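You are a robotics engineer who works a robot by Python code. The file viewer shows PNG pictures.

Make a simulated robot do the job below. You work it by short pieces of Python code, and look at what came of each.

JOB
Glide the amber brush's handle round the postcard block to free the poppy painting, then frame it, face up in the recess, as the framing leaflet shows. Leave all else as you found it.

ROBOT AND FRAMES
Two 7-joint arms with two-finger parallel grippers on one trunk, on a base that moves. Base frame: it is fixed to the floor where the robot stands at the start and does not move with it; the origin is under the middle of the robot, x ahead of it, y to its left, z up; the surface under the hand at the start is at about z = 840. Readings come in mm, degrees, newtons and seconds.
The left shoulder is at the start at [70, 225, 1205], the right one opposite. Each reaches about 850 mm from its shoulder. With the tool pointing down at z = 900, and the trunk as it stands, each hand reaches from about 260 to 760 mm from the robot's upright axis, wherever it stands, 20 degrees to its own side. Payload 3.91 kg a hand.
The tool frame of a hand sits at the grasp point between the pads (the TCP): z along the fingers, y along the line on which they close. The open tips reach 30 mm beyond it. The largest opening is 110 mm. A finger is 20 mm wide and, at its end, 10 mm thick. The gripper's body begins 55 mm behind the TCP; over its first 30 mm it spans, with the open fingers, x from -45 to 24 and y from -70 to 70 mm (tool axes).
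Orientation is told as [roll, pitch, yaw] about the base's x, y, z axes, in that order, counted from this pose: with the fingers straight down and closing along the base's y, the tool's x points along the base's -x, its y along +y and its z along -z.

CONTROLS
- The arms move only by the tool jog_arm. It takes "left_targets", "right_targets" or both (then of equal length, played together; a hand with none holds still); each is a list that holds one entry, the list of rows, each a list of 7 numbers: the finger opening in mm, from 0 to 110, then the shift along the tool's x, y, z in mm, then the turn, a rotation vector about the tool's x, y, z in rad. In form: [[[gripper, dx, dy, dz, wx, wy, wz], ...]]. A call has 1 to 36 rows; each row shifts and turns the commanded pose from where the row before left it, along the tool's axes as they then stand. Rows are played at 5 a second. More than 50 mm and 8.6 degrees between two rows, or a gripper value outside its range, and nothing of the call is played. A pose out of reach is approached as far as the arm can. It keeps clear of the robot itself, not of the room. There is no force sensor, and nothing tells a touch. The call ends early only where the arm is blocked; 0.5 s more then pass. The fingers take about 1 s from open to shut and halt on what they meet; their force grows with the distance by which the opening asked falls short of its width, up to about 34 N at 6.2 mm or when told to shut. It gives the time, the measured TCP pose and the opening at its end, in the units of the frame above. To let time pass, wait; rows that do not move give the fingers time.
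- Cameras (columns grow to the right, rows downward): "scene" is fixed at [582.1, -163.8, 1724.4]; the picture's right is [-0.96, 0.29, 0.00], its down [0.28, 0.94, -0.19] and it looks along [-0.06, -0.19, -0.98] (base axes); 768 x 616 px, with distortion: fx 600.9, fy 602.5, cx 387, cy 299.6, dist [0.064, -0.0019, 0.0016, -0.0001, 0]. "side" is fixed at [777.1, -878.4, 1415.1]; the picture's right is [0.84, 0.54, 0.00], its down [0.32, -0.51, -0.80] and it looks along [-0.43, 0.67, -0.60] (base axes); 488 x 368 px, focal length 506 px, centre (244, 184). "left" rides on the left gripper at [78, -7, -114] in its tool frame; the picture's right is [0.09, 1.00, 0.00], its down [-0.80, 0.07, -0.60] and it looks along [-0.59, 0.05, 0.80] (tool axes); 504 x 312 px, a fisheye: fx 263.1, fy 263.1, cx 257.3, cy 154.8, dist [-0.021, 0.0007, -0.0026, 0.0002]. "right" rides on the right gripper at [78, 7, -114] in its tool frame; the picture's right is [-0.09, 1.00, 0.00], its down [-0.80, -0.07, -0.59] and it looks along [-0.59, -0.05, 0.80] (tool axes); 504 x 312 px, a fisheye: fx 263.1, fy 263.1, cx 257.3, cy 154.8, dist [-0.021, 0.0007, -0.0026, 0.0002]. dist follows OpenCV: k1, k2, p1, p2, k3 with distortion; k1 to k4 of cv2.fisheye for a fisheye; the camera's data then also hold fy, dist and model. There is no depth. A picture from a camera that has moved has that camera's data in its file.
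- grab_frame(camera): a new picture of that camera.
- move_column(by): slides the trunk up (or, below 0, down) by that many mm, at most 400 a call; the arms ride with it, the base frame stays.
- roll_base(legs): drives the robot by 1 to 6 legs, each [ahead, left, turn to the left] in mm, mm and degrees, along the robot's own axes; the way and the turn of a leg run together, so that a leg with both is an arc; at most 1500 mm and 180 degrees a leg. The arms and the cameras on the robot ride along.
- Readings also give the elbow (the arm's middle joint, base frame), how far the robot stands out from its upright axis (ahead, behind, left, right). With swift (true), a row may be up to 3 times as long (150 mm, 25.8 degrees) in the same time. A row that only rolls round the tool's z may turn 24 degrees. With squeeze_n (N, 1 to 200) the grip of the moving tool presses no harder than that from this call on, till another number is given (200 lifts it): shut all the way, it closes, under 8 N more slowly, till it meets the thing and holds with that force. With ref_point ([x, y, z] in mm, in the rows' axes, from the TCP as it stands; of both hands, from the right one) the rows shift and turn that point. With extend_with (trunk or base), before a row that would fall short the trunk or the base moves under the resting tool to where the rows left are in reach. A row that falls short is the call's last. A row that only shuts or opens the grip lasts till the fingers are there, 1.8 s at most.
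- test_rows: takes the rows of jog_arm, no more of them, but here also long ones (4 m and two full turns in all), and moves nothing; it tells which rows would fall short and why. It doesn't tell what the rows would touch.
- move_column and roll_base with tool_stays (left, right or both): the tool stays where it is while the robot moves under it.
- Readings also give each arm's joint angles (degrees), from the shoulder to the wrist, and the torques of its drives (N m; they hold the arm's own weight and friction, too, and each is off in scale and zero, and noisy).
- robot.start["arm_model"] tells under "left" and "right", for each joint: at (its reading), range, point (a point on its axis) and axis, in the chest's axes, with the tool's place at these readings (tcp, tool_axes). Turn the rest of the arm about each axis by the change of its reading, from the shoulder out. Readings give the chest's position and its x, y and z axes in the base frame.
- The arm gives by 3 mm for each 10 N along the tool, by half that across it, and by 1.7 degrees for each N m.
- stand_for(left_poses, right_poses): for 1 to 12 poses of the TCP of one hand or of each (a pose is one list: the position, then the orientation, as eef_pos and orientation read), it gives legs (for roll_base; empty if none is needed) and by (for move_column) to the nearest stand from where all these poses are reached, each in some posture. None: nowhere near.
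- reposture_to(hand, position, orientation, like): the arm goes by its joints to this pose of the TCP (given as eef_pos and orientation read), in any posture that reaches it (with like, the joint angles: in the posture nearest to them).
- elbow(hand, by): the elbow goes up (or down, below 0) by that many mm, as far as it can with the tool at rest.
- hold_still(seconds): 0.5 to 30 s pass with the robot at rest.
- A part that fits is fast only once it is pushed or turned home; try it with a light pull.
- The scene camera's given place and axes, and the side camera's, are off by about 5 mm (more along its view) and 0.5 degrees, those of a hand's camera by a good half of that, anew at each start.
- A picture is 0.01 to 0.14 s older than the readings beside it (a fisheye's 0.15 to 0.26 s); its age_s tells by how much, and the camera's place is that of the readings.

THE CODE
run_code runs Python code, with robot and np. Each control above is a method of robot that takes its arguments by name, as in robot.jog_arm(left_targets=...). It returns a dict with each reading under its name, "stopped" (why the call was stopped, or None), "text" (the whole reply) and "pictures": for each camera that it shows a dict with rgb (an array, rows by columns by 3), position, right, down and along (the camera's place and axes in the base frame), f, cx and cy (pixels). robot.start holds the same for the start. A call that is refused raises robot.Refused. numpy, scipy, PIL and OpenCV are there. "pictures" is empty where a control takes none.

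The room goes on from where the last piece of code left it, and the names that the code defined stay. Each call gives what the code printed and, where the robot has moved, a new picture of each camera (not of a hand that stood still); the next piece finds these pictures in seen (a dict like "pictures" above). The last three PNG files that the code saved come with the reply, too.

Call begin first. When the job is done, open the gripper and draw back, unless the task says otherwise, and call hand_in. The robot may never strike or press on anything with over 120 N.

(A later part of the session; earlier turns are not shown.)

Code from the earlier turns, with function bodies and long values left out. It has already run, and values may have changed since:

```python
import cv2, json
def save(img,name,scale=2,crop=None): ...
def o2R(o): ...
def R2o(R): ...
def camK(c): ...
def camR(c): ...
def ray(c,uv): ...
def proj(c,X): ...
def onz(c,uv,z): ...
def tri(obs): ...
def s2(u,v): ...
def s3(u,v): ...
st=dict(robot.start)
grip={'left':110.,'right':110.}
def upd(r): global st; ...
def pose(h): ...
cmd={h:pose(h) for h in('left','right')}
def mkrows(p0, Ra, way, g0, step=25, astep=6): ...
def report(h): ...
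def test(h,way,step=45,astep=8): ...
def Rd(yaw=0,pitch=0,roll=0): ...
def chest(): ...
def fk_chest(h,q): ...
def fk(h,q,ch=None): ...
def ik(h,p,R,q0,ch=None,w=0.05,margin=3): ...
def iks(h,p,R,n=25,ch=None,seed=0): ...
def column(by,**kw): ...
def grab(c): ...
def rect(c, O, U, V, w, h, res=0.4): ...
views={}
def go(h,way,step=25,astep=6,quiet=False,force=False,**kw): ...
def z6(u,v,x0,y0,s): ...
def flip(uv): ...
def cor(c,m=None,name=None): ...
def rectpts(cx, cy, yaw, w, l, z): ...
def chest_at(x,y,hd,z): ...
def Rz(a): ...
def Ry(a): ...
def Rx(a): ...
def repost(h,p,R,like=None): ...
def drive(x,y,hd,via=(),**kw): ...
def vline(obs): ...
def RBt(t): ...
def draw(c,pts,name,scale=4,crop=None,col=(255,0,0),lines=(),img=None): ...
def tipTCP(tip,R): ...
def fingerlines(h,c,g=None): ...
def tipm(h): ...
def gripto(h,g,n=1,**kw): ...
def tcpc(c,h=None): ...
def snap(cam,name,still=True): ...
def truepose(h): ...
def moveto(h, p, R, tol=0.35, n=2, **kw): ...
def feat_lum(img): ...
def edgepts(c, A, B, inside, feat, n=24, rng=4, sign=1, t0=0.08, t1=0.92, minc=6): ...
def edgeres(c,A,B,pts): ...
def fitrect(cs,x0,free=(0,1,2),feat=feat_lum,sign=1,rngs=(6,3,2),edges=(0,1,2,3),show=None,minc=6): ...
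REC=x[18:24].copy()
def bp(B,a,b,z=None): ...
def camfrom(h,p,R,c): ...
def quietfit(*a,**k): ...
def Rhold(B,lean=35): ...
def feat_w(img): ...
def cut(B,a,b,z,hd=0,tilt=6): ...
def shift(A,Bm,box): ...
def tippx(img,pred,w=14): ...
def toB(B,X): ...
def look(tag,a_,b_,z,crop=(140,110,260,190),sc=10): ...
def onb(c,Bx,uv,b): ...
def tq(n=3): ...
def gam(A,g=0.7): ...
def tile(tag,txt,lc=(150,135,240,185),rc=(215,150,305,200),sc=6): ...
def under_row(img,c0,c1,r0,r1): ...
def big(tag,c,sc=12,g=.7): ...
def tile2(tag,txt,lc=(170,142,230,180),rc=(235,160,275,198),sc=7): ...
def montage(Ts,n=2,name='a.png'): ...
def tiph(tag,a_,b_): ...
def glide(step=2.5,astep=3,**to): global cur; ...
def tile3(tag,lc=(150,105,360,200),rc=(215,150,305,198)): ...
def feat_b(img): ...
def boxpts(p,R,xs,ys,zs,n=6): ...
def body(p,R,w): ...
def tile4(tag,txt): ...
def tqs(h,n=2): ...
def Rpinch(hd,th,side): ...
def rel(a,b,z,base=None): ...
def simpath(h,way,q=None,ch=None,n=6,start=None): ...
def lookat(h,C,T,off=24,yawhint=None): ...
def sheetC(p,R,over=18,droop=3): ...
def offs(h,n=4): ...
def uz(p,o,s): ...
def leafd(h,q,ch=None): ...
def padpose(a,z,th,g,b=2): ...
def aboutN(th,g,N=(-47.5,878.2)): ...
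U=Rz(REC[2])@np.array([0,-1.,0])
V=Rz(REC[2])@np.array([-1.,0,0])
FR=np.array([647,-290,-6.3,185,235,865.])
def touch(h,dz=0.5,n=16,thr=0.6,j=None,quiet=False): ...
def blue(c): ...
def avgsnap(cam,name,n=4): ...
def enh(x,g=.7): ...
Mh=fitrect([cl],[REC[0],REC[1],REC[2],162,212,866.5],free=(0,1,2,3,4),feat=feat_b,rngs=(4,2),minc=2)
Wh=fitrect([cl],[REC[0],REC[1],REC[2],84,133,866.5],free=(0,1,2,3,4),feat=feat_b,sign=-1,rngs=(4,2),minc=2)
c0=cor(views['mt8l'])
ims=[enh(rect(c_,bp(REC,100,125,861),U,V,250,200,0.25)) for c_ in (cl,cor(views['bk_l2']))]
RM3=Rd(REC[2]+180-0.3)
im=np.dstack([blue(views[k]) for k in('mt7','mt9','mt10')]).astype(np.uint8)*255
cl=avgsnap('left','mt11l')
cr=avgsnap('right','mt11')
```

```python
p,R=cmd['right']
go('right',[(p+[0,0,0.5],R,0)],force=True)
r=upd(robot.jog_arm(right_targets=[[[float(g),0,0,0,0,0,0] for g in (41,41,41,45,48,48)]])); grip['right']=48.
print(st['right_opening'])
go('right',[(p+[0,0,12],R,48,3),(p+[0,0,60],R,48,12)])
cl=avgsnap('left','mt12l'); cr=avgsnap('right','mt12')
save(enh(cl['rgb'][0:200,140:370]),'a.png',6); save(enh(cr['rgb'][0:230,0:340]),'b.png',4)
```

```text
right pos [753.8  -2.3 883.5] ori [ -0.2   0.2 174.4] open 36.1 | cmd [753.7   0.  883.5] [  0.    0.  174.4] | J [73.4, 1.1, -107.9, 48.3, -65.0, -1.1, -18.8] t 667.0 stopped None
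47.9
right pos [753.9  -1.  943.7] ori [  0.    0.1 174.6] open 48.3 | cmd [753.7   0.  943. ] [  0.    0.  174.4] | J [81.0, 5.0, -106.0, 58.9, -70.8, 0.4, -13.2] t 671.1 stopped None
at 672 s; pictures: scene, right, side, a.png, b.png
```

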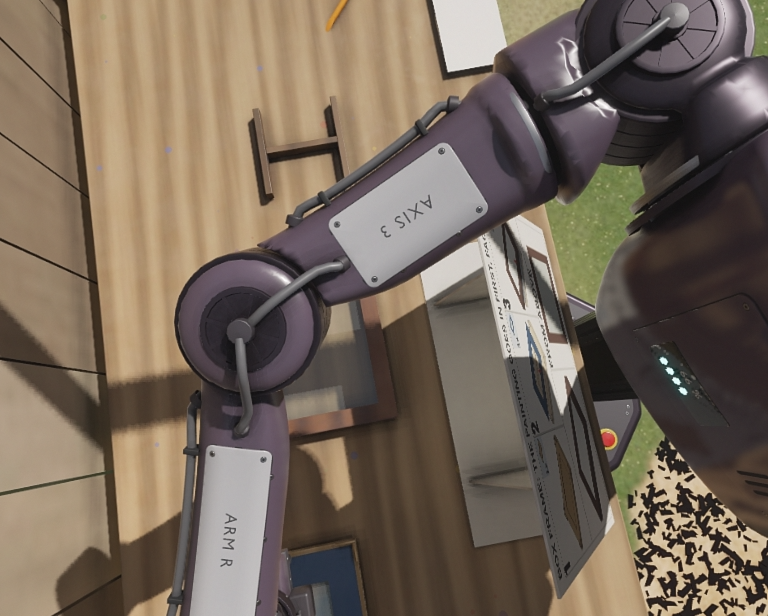

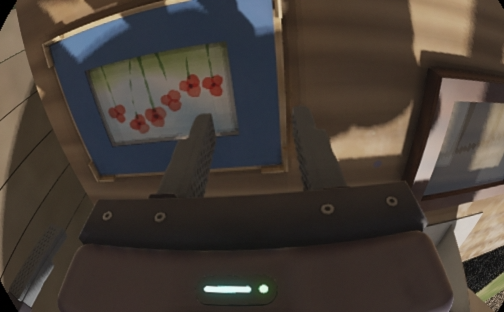

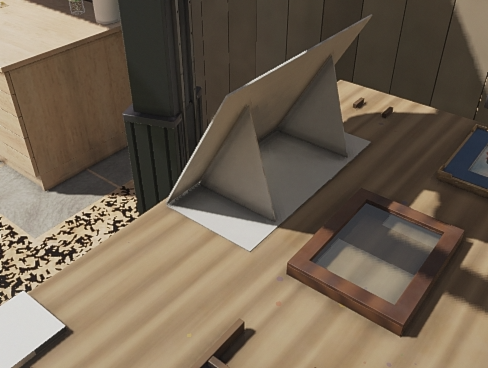

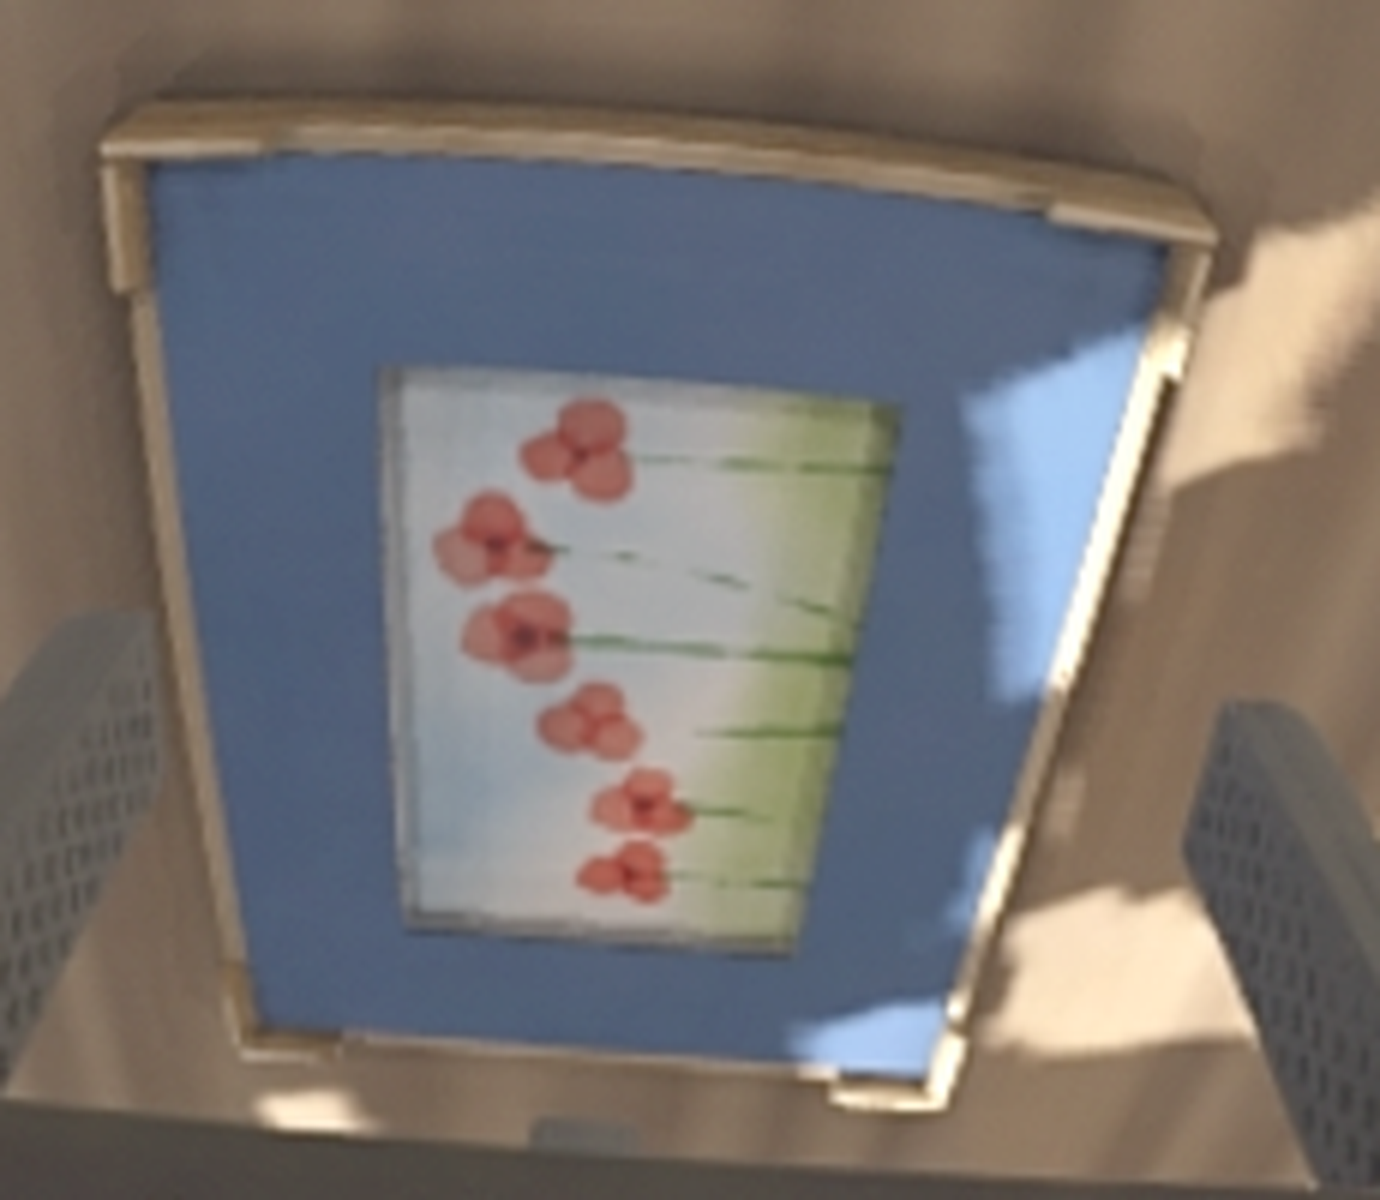

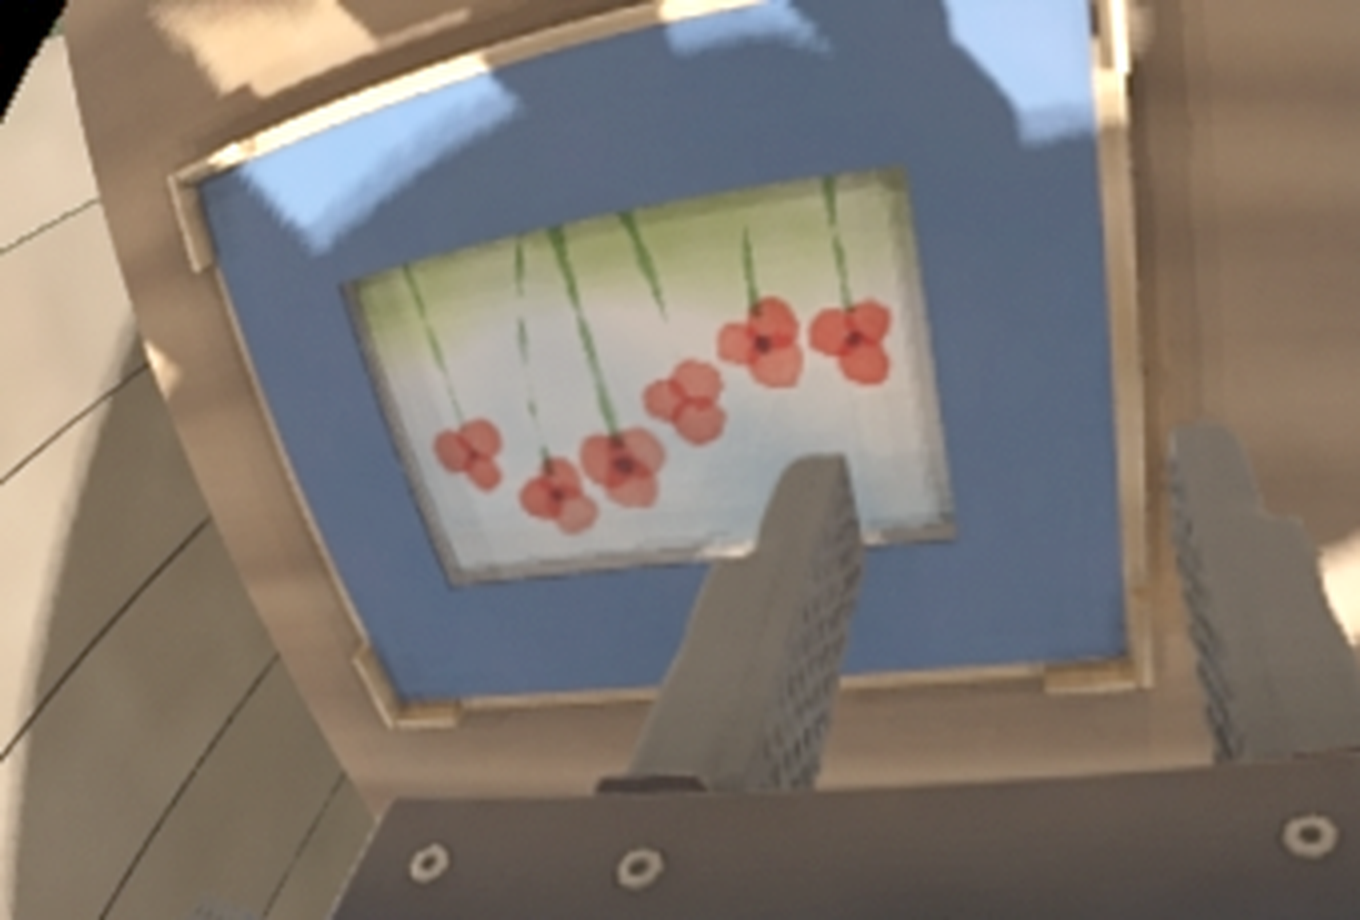

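```python
Mp=fitrect([cl,cr],[REC[0],REC[1],REC[2],85,133,854],free=(0,1,2,3,4,5),feat=feat_b,sign=-1,rngs=(4,2),minc=2)
pr,Rr=lookat('right',bp(FR,0,-130,1130),bp(FR,0,-15,865),off=20,yawhint=84)
way=[(np.array([700,-200,1030.]),Rd(130),60),(pr,Rr,110)]
q=simpath('right',way); print(leafd('right',q))
go('right',way)
f1=avgsnap('right','fr2'); save(enh(f1['rgb'][0:200,120:380]),'a.png',5)
pr,Rr=lookat('right',bp(FR,0,-240,1030),bp(FR,0,-50,865),off=18,yawhint=84)
print(np.round(pr+30*Rr[:,2]))
q=simpath('right',[(pr,Rr)]); go('right',[(pr,Rr,110)])
f2=avgsnap('right','fr3'); save(enh(f2['rgb'][0:200,100:400]),'b.png',5)
```

```text
fit [763.55, 83.54, -5.39, 82.87, 137.52, 854.17] n [24, 24, 0, 24, 0, 24, 24, 24] med 0.15
[ 700. -200. 1030.] [ 86.  49. -97. 108. -81.  -6.  35.] 0.0 elbow [ 620. -470. 1341.]
[ 649. -336. 1021.] [ 82.  81. -97. 124. -75.  -8.  64.] 0.0 elbow [ 500. -588. 1347.]
(213, [648.0, -341.0, 1108.0])
right pos [ 650.5 -336.9 1019.2] ori [-0.2 -3.5 83.9] open 110.0 | cmd [ 648.8 -335.7 1020.9] [-0.1 -3.5 84. ] | J [94.2, 80.8, -110.8, 124.8, -72.5, -7.6, 64.4] t 676.5 stopped None
[ 643. -389.  947.]
[ 641. -404.  973.] [  88.  102. -120.  112.  -44.   16.   29.] 0.0 elbow [ 394. -624. 1352.]
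right pos [ 641.  -405.5  970.8] ori [ -0.3 -31.4  84.2] open 110.0 | cmd [ 641.2 -404.4  972.5] [ -0.2 -31.   84. ] | J [86.4, 102.9, -118.3, 112.7, -44.5, 16.4, 29.2] t 678.5 stopped None
at 679 s; pictures: scene, right, side, a.png, b.png
```

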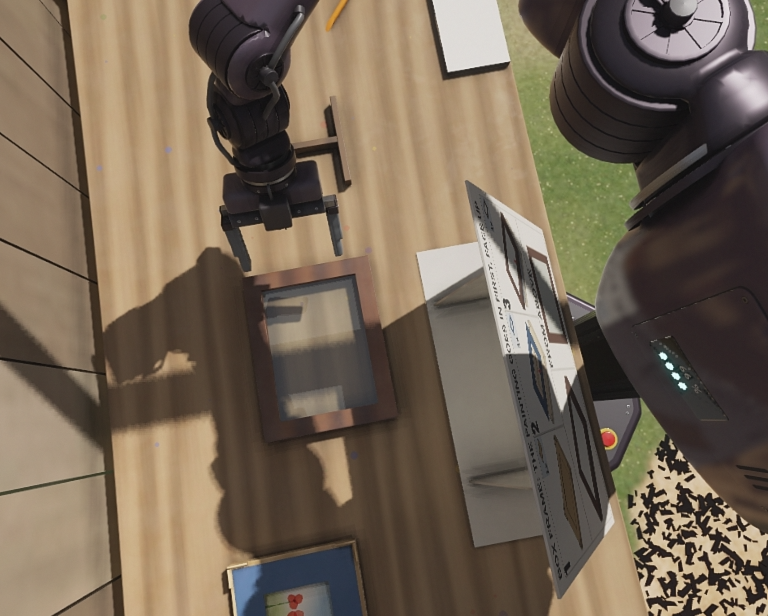

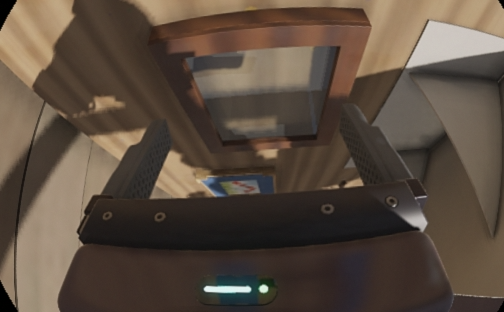

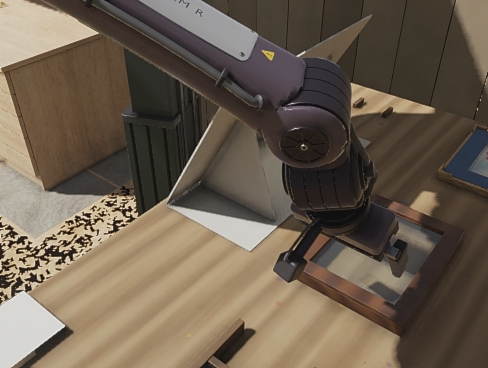

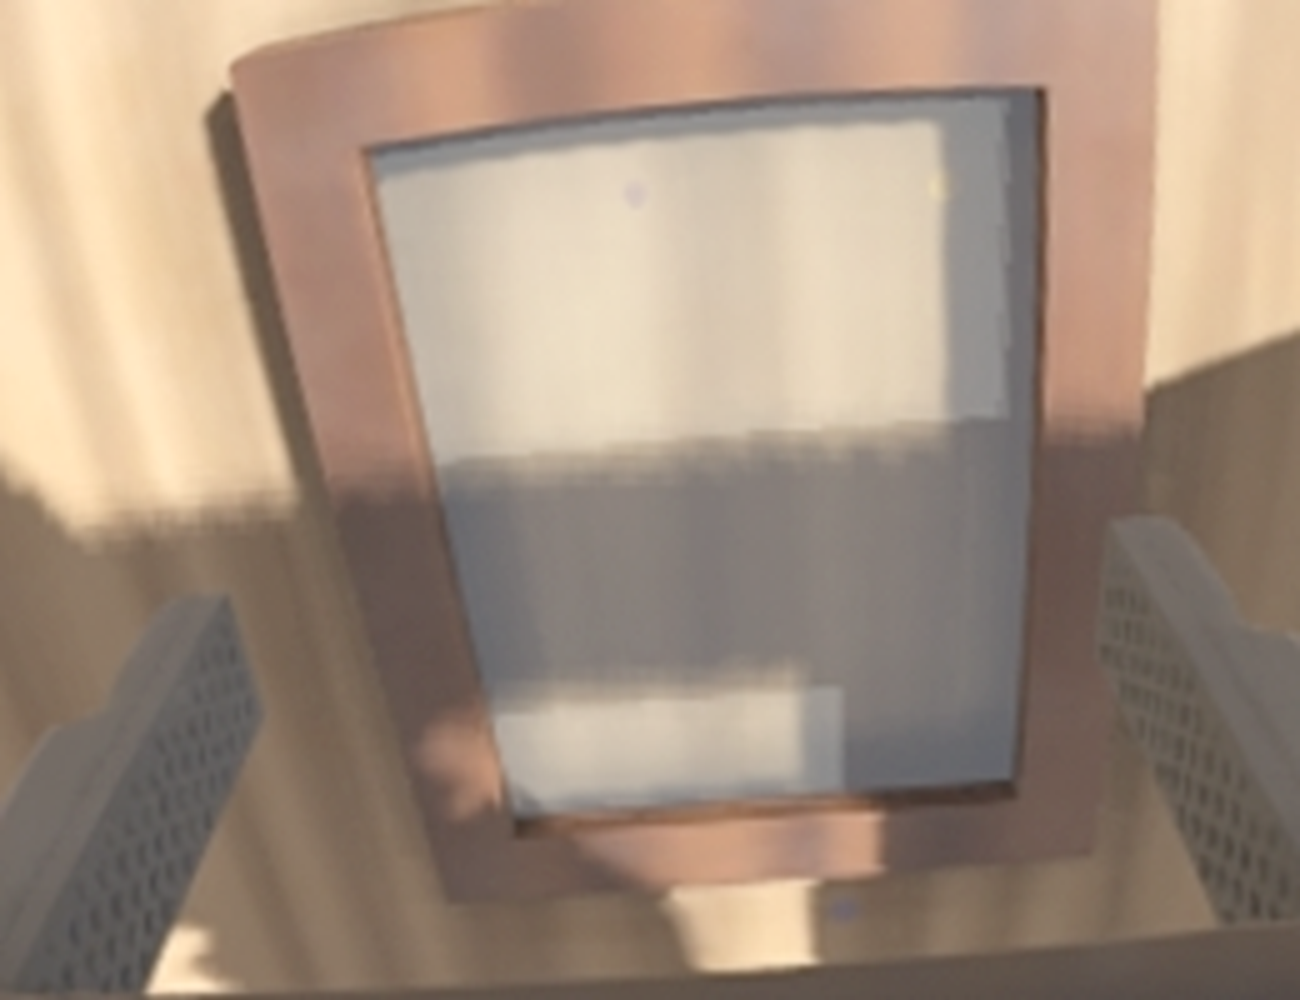

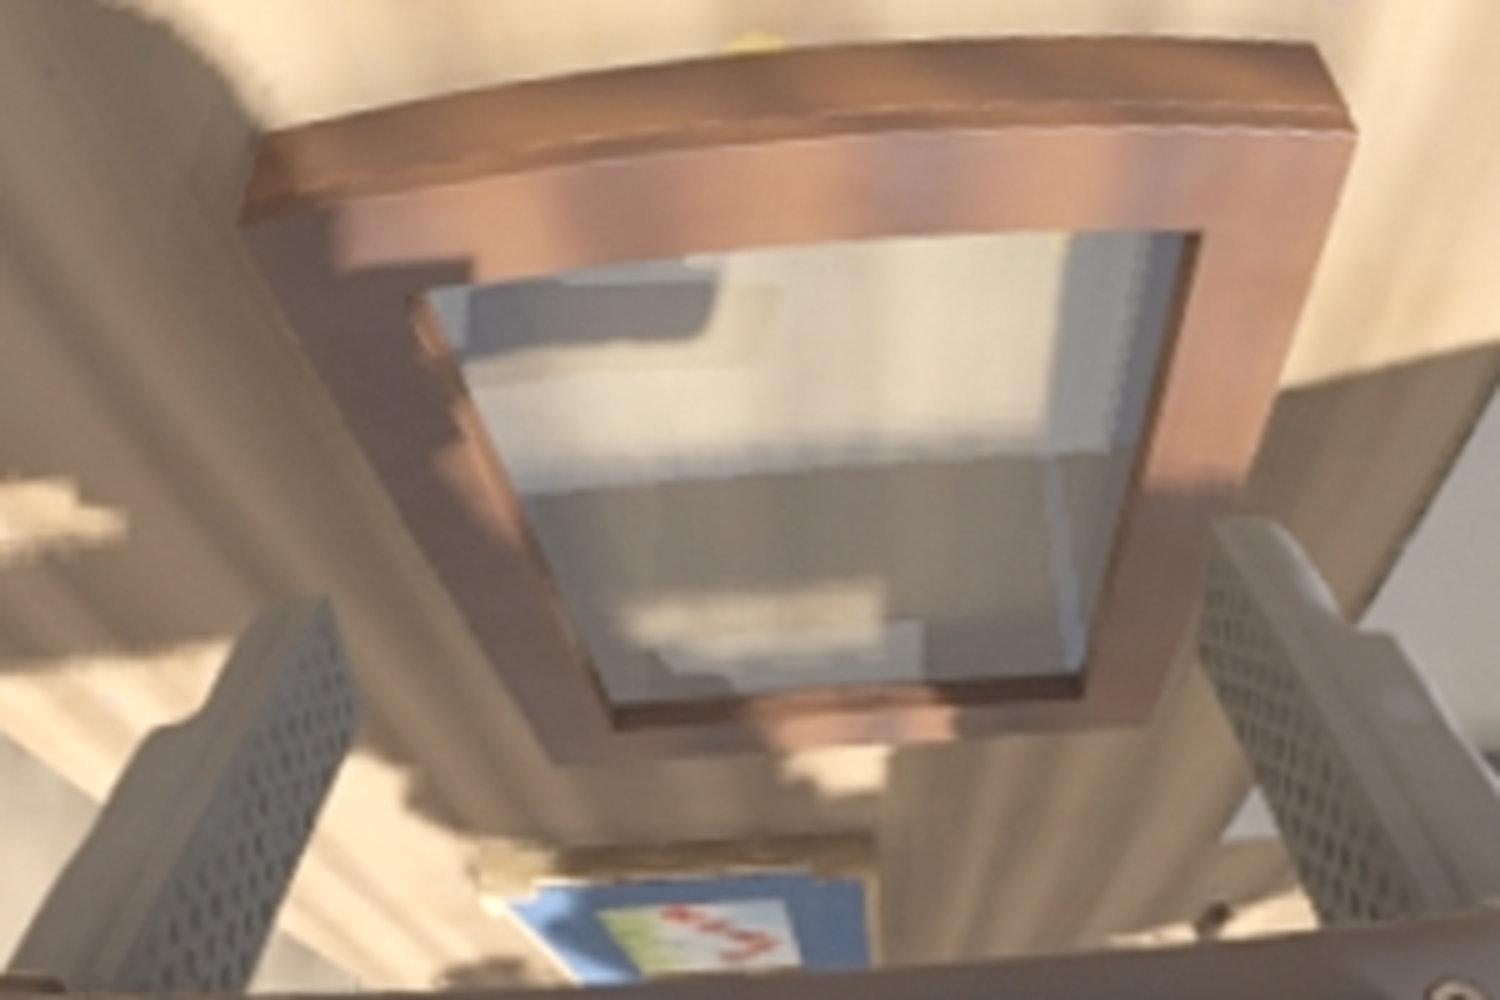

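```python
P1=dict(iFR=(362,150),iNR=(1050,85),iFL=(512,838),iNL=(1016,798),oFR=(228,68),oFL=(448,905),oNL=(1090,852))
P2=dict(iFR=(405,293),iNR=(1202,231),iFL=(612,731),iNL=(1084,698),oFR=(235,226),oFL=(553,767),oNL=(1150,725),oNR=(1360,131))
for k in P2:
    s=k+' '
    for z in (867,):
        if k in P1: s+=' f1 '+str(toB(FR,onz(f1,uz(P1[k],(120,0),5),z)))
        s+=' f2 '+str(toB(FR,onz(f2,uz(P2[k],(100,0),5),z)))
    if k in P1:
        try: s+=' tri '+str(tri([(f1,uz(P1[k],(120,0),5)),(f2,uz(P2[k],(100,0),5))]))
        except Exception as e: s+=str(e)
    print(s)
print('bottom NR',toB(FR,onz(f2,uz((1315,43),(100,0),5),840)))
for z in (858,860,862): print('glass NL',z,toB(FR,onz(f2,uz((1082,672),(100,0),5),z)))
```

```text
iFR  f1 [[ 67.5 -86.1 867. ]] f2 [[ 68.2 -88.6 867. ]] tri (array([ 706. , -382.7,  864. ]), [0.6, 0.7])
iNR  f1 [[-70.5 -89.1 867. ]] f2 [[-69.  -89.9 867. ]] tri (array([ 567.6, -370.6,  866. ]), [0.6, 0.7])
iFL  f1 [[ 65.4  99.9 867. ]] f2 [[ 65.6  97.3 867. ]] tri (array([ 724. , -196.2,  864.9]), [0.2, 0.2])
iNL  f1 [[-71.3  97.5 867. ]] f2 [[-71.8  95.7 867. ]] tri (array([ 586.2, -183.8,  865.5]), [0.2, 0.2])
oFR  f1 [[  92.2 -109.   867. ]] f2 [[  91.7 -111.7  867. ]] tri (array([ 728.1, -408.3,  863.4]), [0.2, 0.2])
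oFL  f1 [[ 88.5 124.1 867. ]] f2 [[ 88.9 120.6 867. ]] tri (array([ 750.3, -173.8,  864.2]), [0.3, 0.3])
oNL  f1 [[-95.  119.9 867. ]] f2 [[-95.8 118.  867. ]] tri (array([ 564.8, -158.7,  865.4]), [0.4, 0.4])
oNR  f2 [[ -92.2 -114.7  867. ]]
bottom NR [[ -93.3 -113.   840. ]]
glass NL 858 [[-72.6  96.9 858. ]]
glass NL 860 [[-71.8  92.9 860. ]]
glass NL 862 [[-70.9  88.8 862. ]]
at 679 s; pictures: none, as the robot has not moved
```

```python
FR=np.array([645.6,-285.0,-5.55,186,236,866.])
RF=Rd(FR[2]+90)
go('right',[(bp(FR,-40,-60,970),RF,20),(tipTCP(bp(FR,-81,0,895),RF),RF,0),(tipTCP(bp(FR,-81,0,872),RF),RF,0,8)])
print(leafd('right',st['right_joint angles']))
RF2=Rd(REC[2]+90)
way=[(tipTCP(bp(FR,-81,0,900),RF),RF),(tipTCP(bp(REC,-81,-200,900),RF2),RF2),(tipTCP(bp(REC,-81,0,900),RF2),RF2),(tipTCP(bp(REC,-81,0,860),RF2),RF2)]
q=simpath('right',way); print(leafd('right',q),np.round(fk('right',q)[2]).tolist()); test('right',way)
touch('right',0.6,16,0.7)
```

```text
right pos [ 564.4 -278.2  900.8] ori [-0.3 -0.2 84.4] open 54.5 | cmd [ 565.  -277.2  902. ] [ 0.   0.  84.5] | J [80.1, 60.9, -124.6, 124.2, -54.1, -27.3, 77.5] t 682.0 stopped None
(121, [562.0, -278.0, 1093.0])
[ 565. -277.  930.] [  84.   63. -123.  128.  -59.  -25.   80.] 0.0 elbow [ 573. -533. 1328.]
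[ 664. -108.  930.] [  83.   27. -112.   97.  -65.   -9.   90.] 0.0 elbow [ 652. -367. 1314.]
[683.  91. 930.] [  80.  -13. -111.   49.  -69.    5.   86.] 0.0 elbow [ 605. -165. 1296.]
[683.  91. 890.] [  75.  -16. -115.   41.  -65.    5.   83.] 0.0 elbow [ 589. -153. 1272.]
(193, [645.0, 5.0, 1196.0]) [[338.0, -258.0, 1355.0], [357.0, -325.0, 1355.0], [430.0, -278.0, 1332.0], [589.0, -153.0, 1272.0], [676.0, 93.0, 1155.0], [683.0, 91.0, 1080.0], [683.0, 92.0, 1025.0]]
12 every row is in reach
871.4 871.1 [9.16, 1.1, 5.59, 1.16, 0.16]
870.8 871.2 [9.43, 1.6, 5.74, 0.92, 0.15]
870.2 870.2 [9.55, 2.03, 5.72, 1.02, 0.16]
869.6 869.2 [9.54, 1.39, 5.71, 1.02, 0.12]
869.0 869.2 [9.54, 1.66, 5.58, 1.01, 0.13]
868.4 869.2 [9.52, 1.46, 5.64, 0.96, 0.12]
867.8 869.1 [9.56, 1.62, 5.74, 1.05, 0.12]
867.2 867.9 [9.62, 1.54, 5.74, 1.13, 0.14]
866.6 866.5 [9.55, 1.72, 5.68, 1.15, 0.16]
866.0 865.0 [9.65, 1.64, 5.74, 1.03, 0.14]
865.4 864.8 [8.59, 1.32, 5.02, 1.62, 0.13]
touch at cmd tip z 865.4 [-1.  -0.3 -0.7  0.5  0.   0.3  0. ]
at 700 s; pictures: scene, right, side
```

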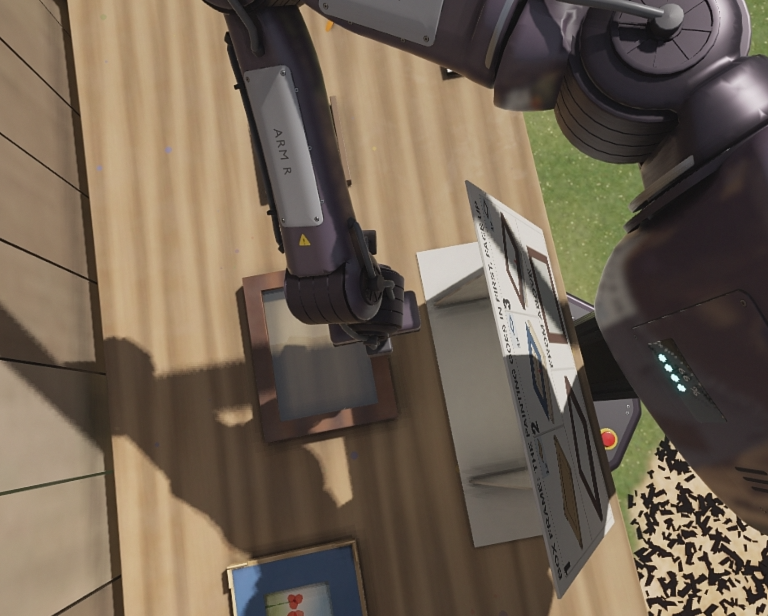

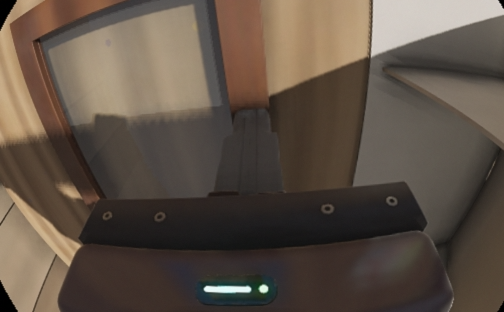

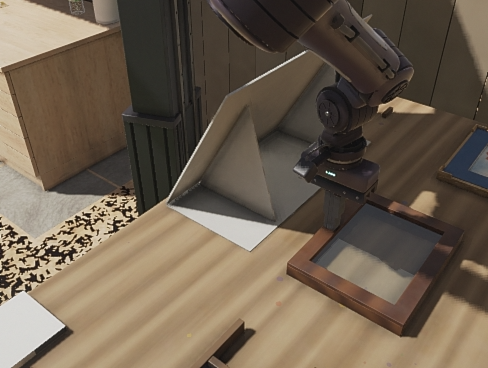

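```python
go('right',[(tipTCP(bp(FR,-81,0,874),RF),RF,0,4)])
gripto('right',38,1,squeeze_n=200)
pl2,Rl2=lookat('left',bp(REC,0,290,1080),bp(REC,0,40,860),off=20,yawhint=-95.3)
print(np.round(pl2),np.round(R2o(Rl2))); simpath('left',[(pl2,Rl2)]); go('left',[(pl2,Rl2,110)])
go('right',[(tipTCP(bp(FR,-81,0,867.5),RF),RF,38,2)])
c=avgsnap('right','fr4'); save(enh(c['rgb'][0:200,140:360]),'a.png',5)
cl=avgsnap('left','bk_l3'); save(enh(cl['rgb'][0:200,140:380]),'b.png',5)
```

```text
right pos [ 564.1 -278.9  903.2] ori [-0.2 -0.3 84.4] open 0.2 | cmd [ 565.  -277.2  904. ] [ 0.   0.  84.5] | J [80.1, 61.4, -124.1, 124.7, -54.8, -27.3, 77.7] t 700.5 stopped None
right opening 37.9
[ 786.  250. 1017.] [ -0. -29. -95.]
[ 786.  250. 1017.] [  86.    9. -142.   21.  -51.   74.   14.] 0.1 elbow [ 508.  223. 1320.]
left pos [ 786.8  250.1 1019.2] ori [ -0.1 -28.6 -95.3] open 109.7 | cmd [ 785.7  249.5 1017.4] [ -0.  -28.7 -95.3] | J [86.0, 8.2, -141.7, 19.2, -54.8, 74.5, 10.1] t 702.8 stopped None
right pos [ 565.3 -278.5  897.8] ori [-0.1 -0.3 84.4] open 37.9 | cmd [ 565.  -277.2  897.5] [ 0.   0.  84.5] | J [79.3, 61.0, -124.2, 123.7, -53.7, -27.5, 76.9] t 703.9 stopped None
at 705 s; pictures: scene, right, left, side, a.png, b.png
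```

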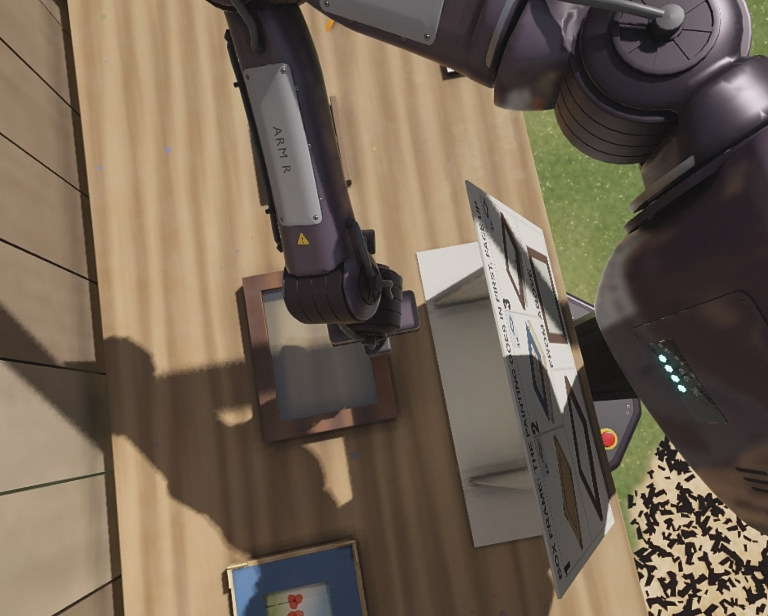

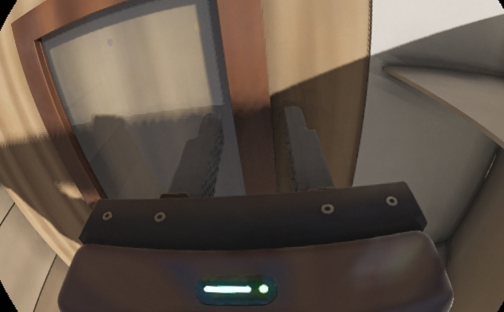

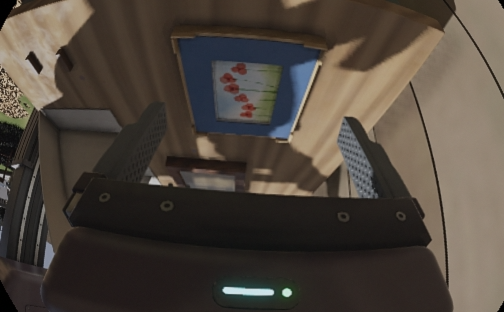

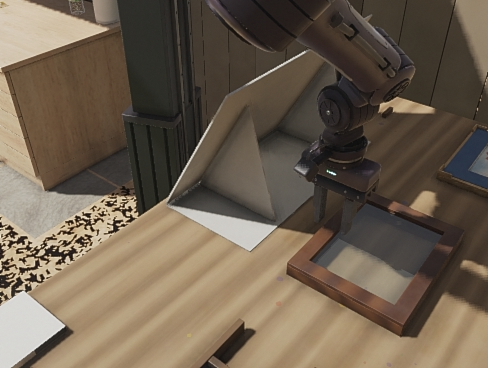

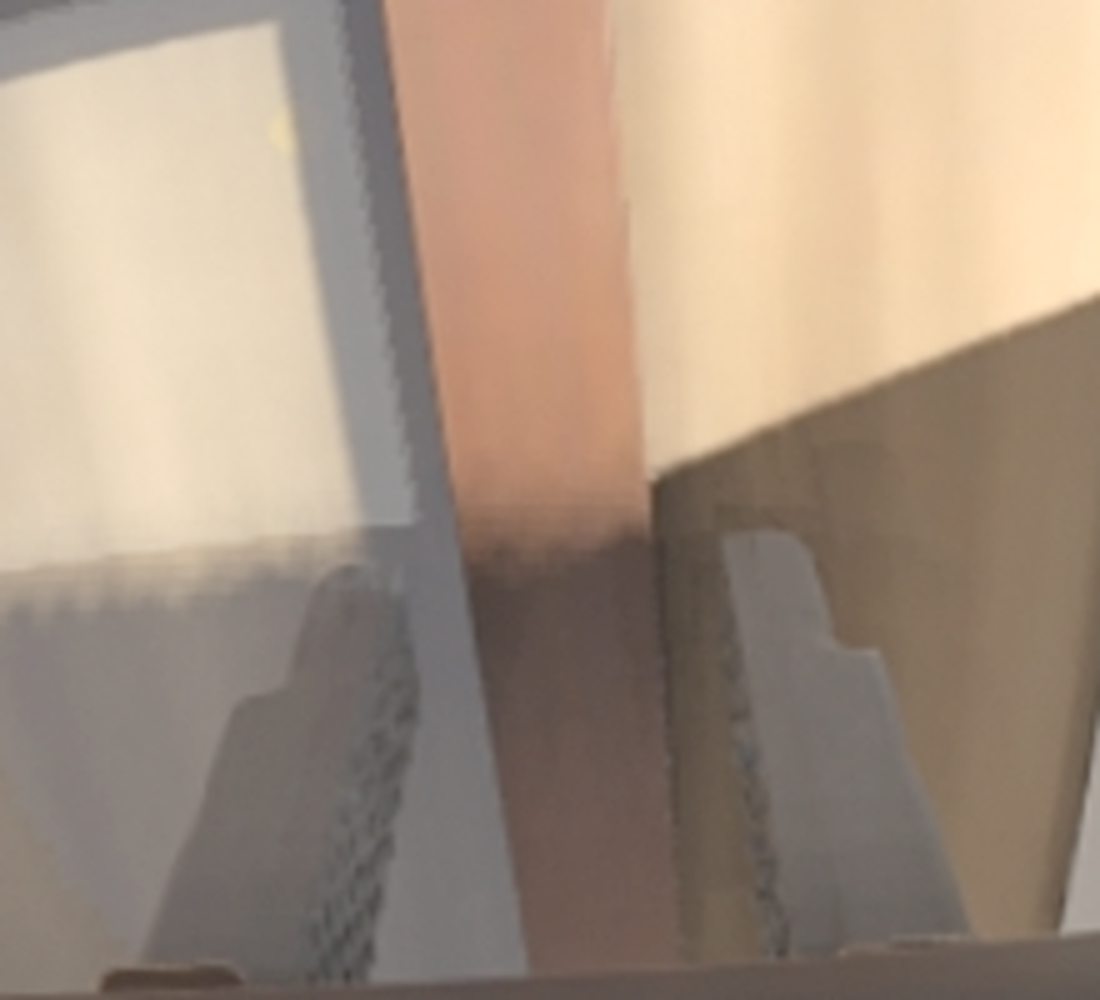

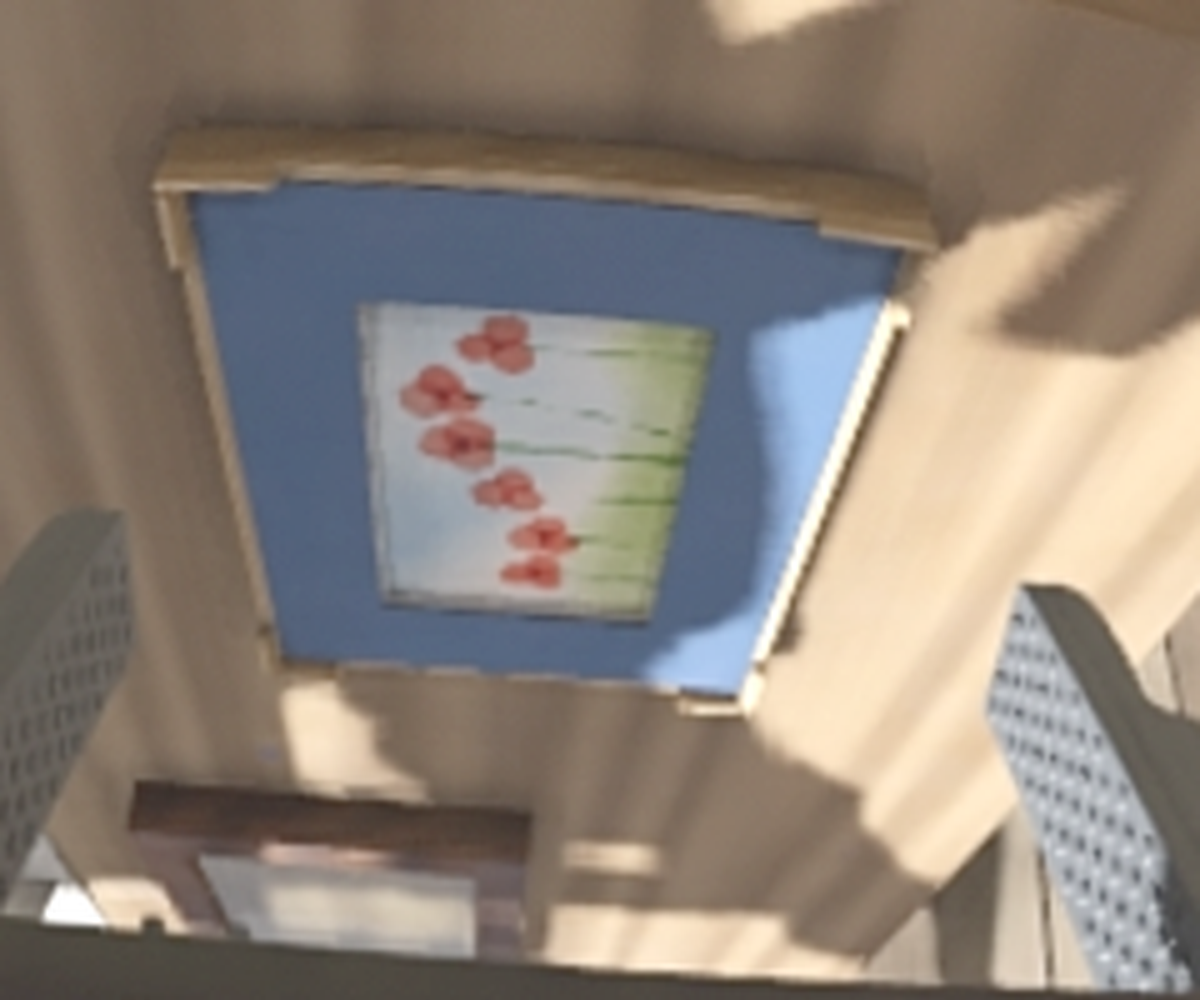

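```python
go('right',[(tipTCP(bp(FR,-80.8,0,863),RF),RF,34,1.5)]); t0=np.array(tqs('right'))
for z in (862,861.4,860.8):
    go('right',[(tipTCP(bp(FR,-80.8,0,z),RF),RF,34,1)],quiet=True); t=np.array(tqs('right')); print(z,np.round(t-t0,2))
    if t[0]-t0[0]<-0.7: print('touch'); break
r=upd(robot.jog_arm(right_targets=[[[28.,0,0,0,0,0,0]]],squeeze_n=20)); gripto('right',0,1,squeeze_n=20); gripto('right',0,2,squeeze_n=200)
t1=np.array(tqs('right')); print(t1,st['right_opening'])
g0=avgsnap('right','fr5')
p,R=cmd['right']; go('right',[(p+[0,0,6],R,0,1)])
t2=np.array(tqs('right')); print(t2,t2-t1,st['right_opening'])
g1=avgsnap('right','fr6'); s1=snap('side','fr6s',False)
save(np.vstack([enh(g0['rgb'][0:210,0:330]),enh(g1['rgb'][0:210,0:330])]),'a.png',3)
save(enh(s1['rgb'][170:350,270:488]),'b.png',5)
```

```text
right pos [ 564.7 -279.3  893.8] ori [ 0.  -0.2 84.5] open 33.7 | cmd [ 565.2 -277.2  893. ] [ 0.   0.  84.5] | J [78.7, 60.9, -124.3, 123.1, -53.0, -27.6, 76.3] t 706.2 stopped None
862 [ 0.2  0.2  0.1 -0.  -0.  -0.   0. ]
861.4 [ 0.1  0.2  0.1 -0.1 -0.  -0.   0. ]
860.8 [ 0.2  0.3  0.2  0.  -0.  -0.  -0. ]
right opening 23.6
right opening 23.4
[ 9.8  2.1  5.8  1.3  0.3 -0.1 -0.1] 23.5
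right pos [ 564.  -278.5  897.5] ori [ 0.2 -0.2 84.4] open 23.5 | cmd [ 565.2 -277.2  896.8] [ 0.   0.  84.5] | J [79.0, 61.1, -123.9, 123.5, -53.9, -27.2, 76.7] t 717.3 stopped None
[ 9.9  1.5  6.2  1.3  0.2 -0.1 -0.1] [ 0.1 -0.6  0.4  0.  -0.1 -0.1  0. ] 23.5
at 719 s; pictures: scene, right, side, a.png, b.png
```

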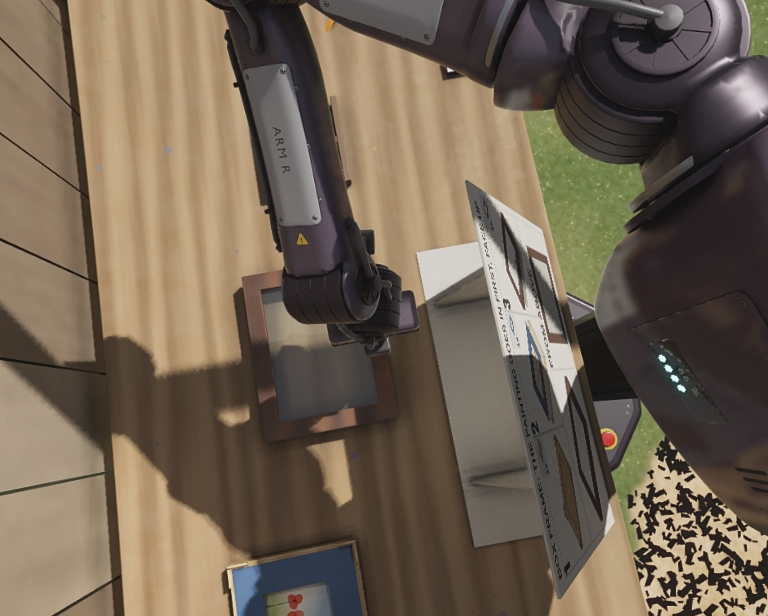

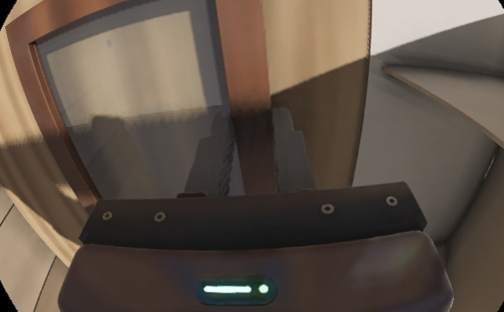

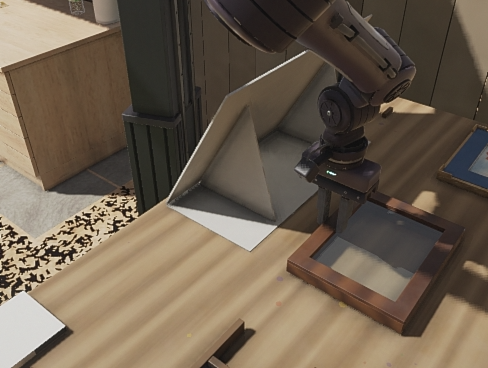

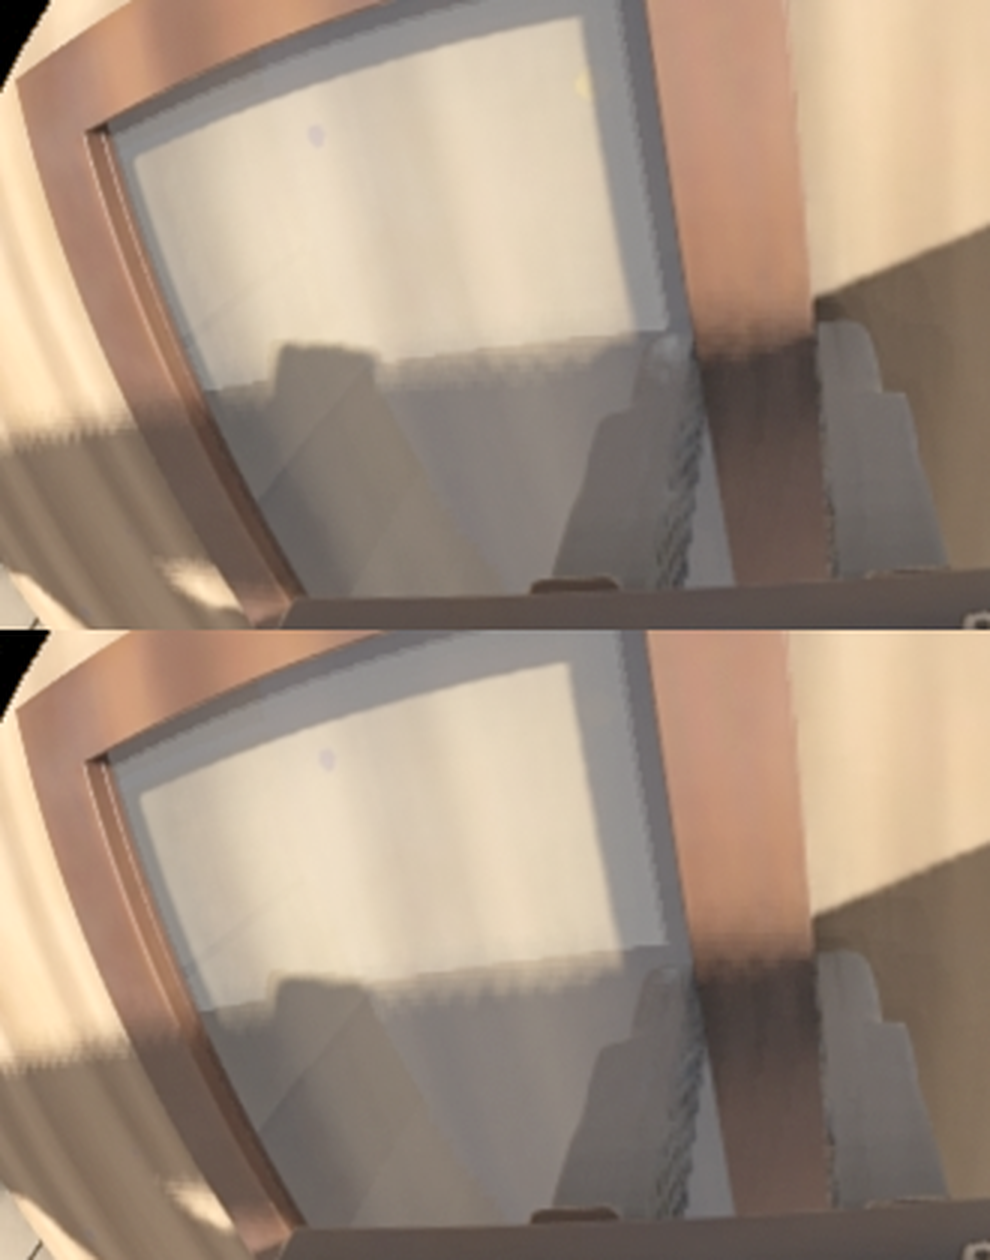

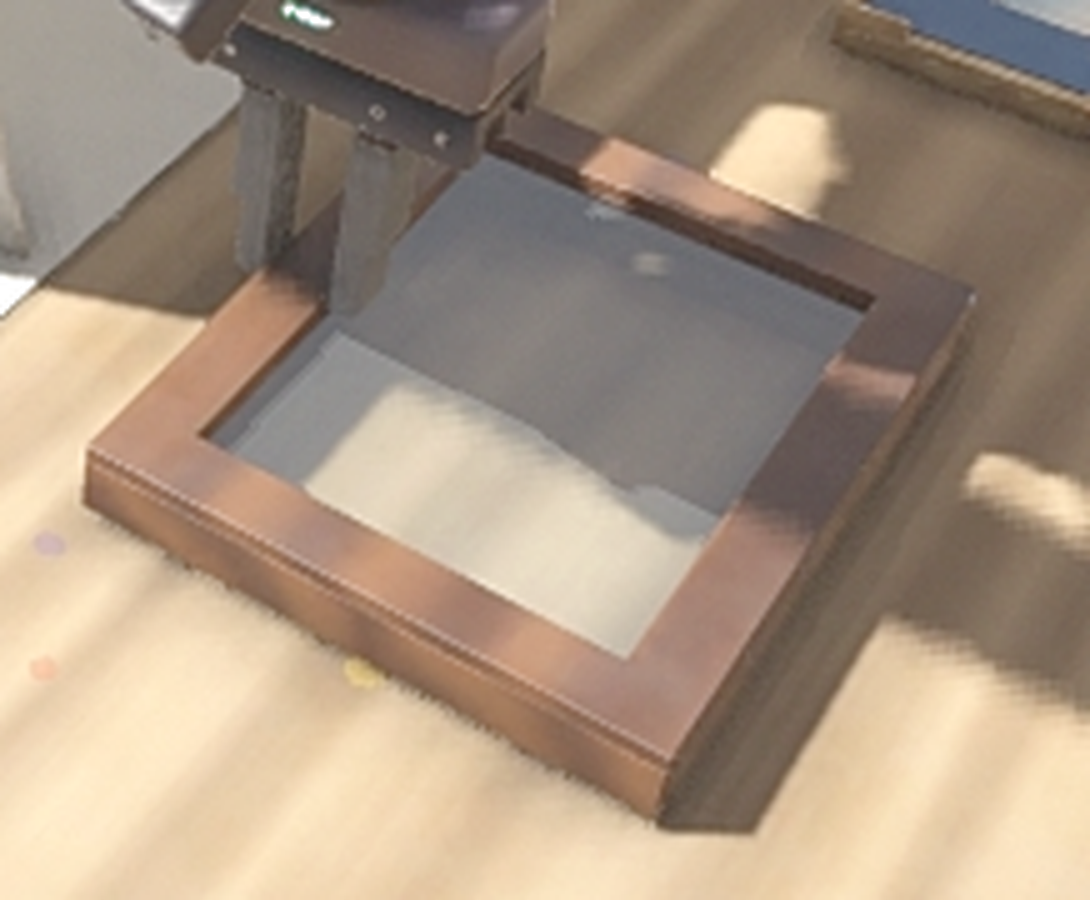

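```python
upd(robot.hold_still(seconds=4)); g2=avgsnap('right','fr7')
def shiftest(a,b,box):
    A=cv2.cvtColor(a['rgb'],cv2.COLOR_RGB2GRAY)[box[1]:box[3],box[0]:box[2]].astype(np.float32); Bq=cv2.cvtColor(b['rgb'],cv2.COLOR_RGB2GRAY)[box[1]:box[3],box[0]:box[2]].astype(np.float32)
    W=np.eye(2,3,dtype=np.float32); cc,W=cv2.findTransformECC(A,Bq,W,cv2.MOTION_TRANSLATION); return np.round(W[:,2],2),round(cc,3)
print(shiftest(g0,g1,(18,30,42,62)),shiftest(g1,g2,(18,30,42,62)))
assert np.abs(shiftest(g1,g2,(18,30,42,62))[0]).max()<0.3
RF2=Rd(REC[2]+90-0.2)
way=[(tipTCP(bp(FR,-81,0,897),RF),RF,0,5),(tipTCP(bp(REC,-81,-200,897),RF2),RF2,0,12),(tipTCP(bp(REC,-81,-0.5,897),RF2),RF2,0,12)]
go('right',way)
g3=avgsnap('right','fr8'); cl=avgsnap('left','fr8l')
save(enh(g3['rgb'][0:210,0:330]),'a.png',4); save(enh(cl['rgb'][0:200,140:380]),'b.png',5)
```

```text
(array([-0. , -0.1], dtype=float32), 0.996) (array([ 0.1, -0. ], dtype=float32), 0.996)
right pos [681.   91.  926.9] ori [-0.1 -0.1 84.6] open 23.5 | cmd [682.6  91.  927. ] [ 0.   0.  84.5] | J [77.6, -11.6, -108.3, 49.8, -69.7, 0.4, 85.0] t 732.5 stopped None
at 733 s; pictures: scene, right, side, a.png, b.png
```

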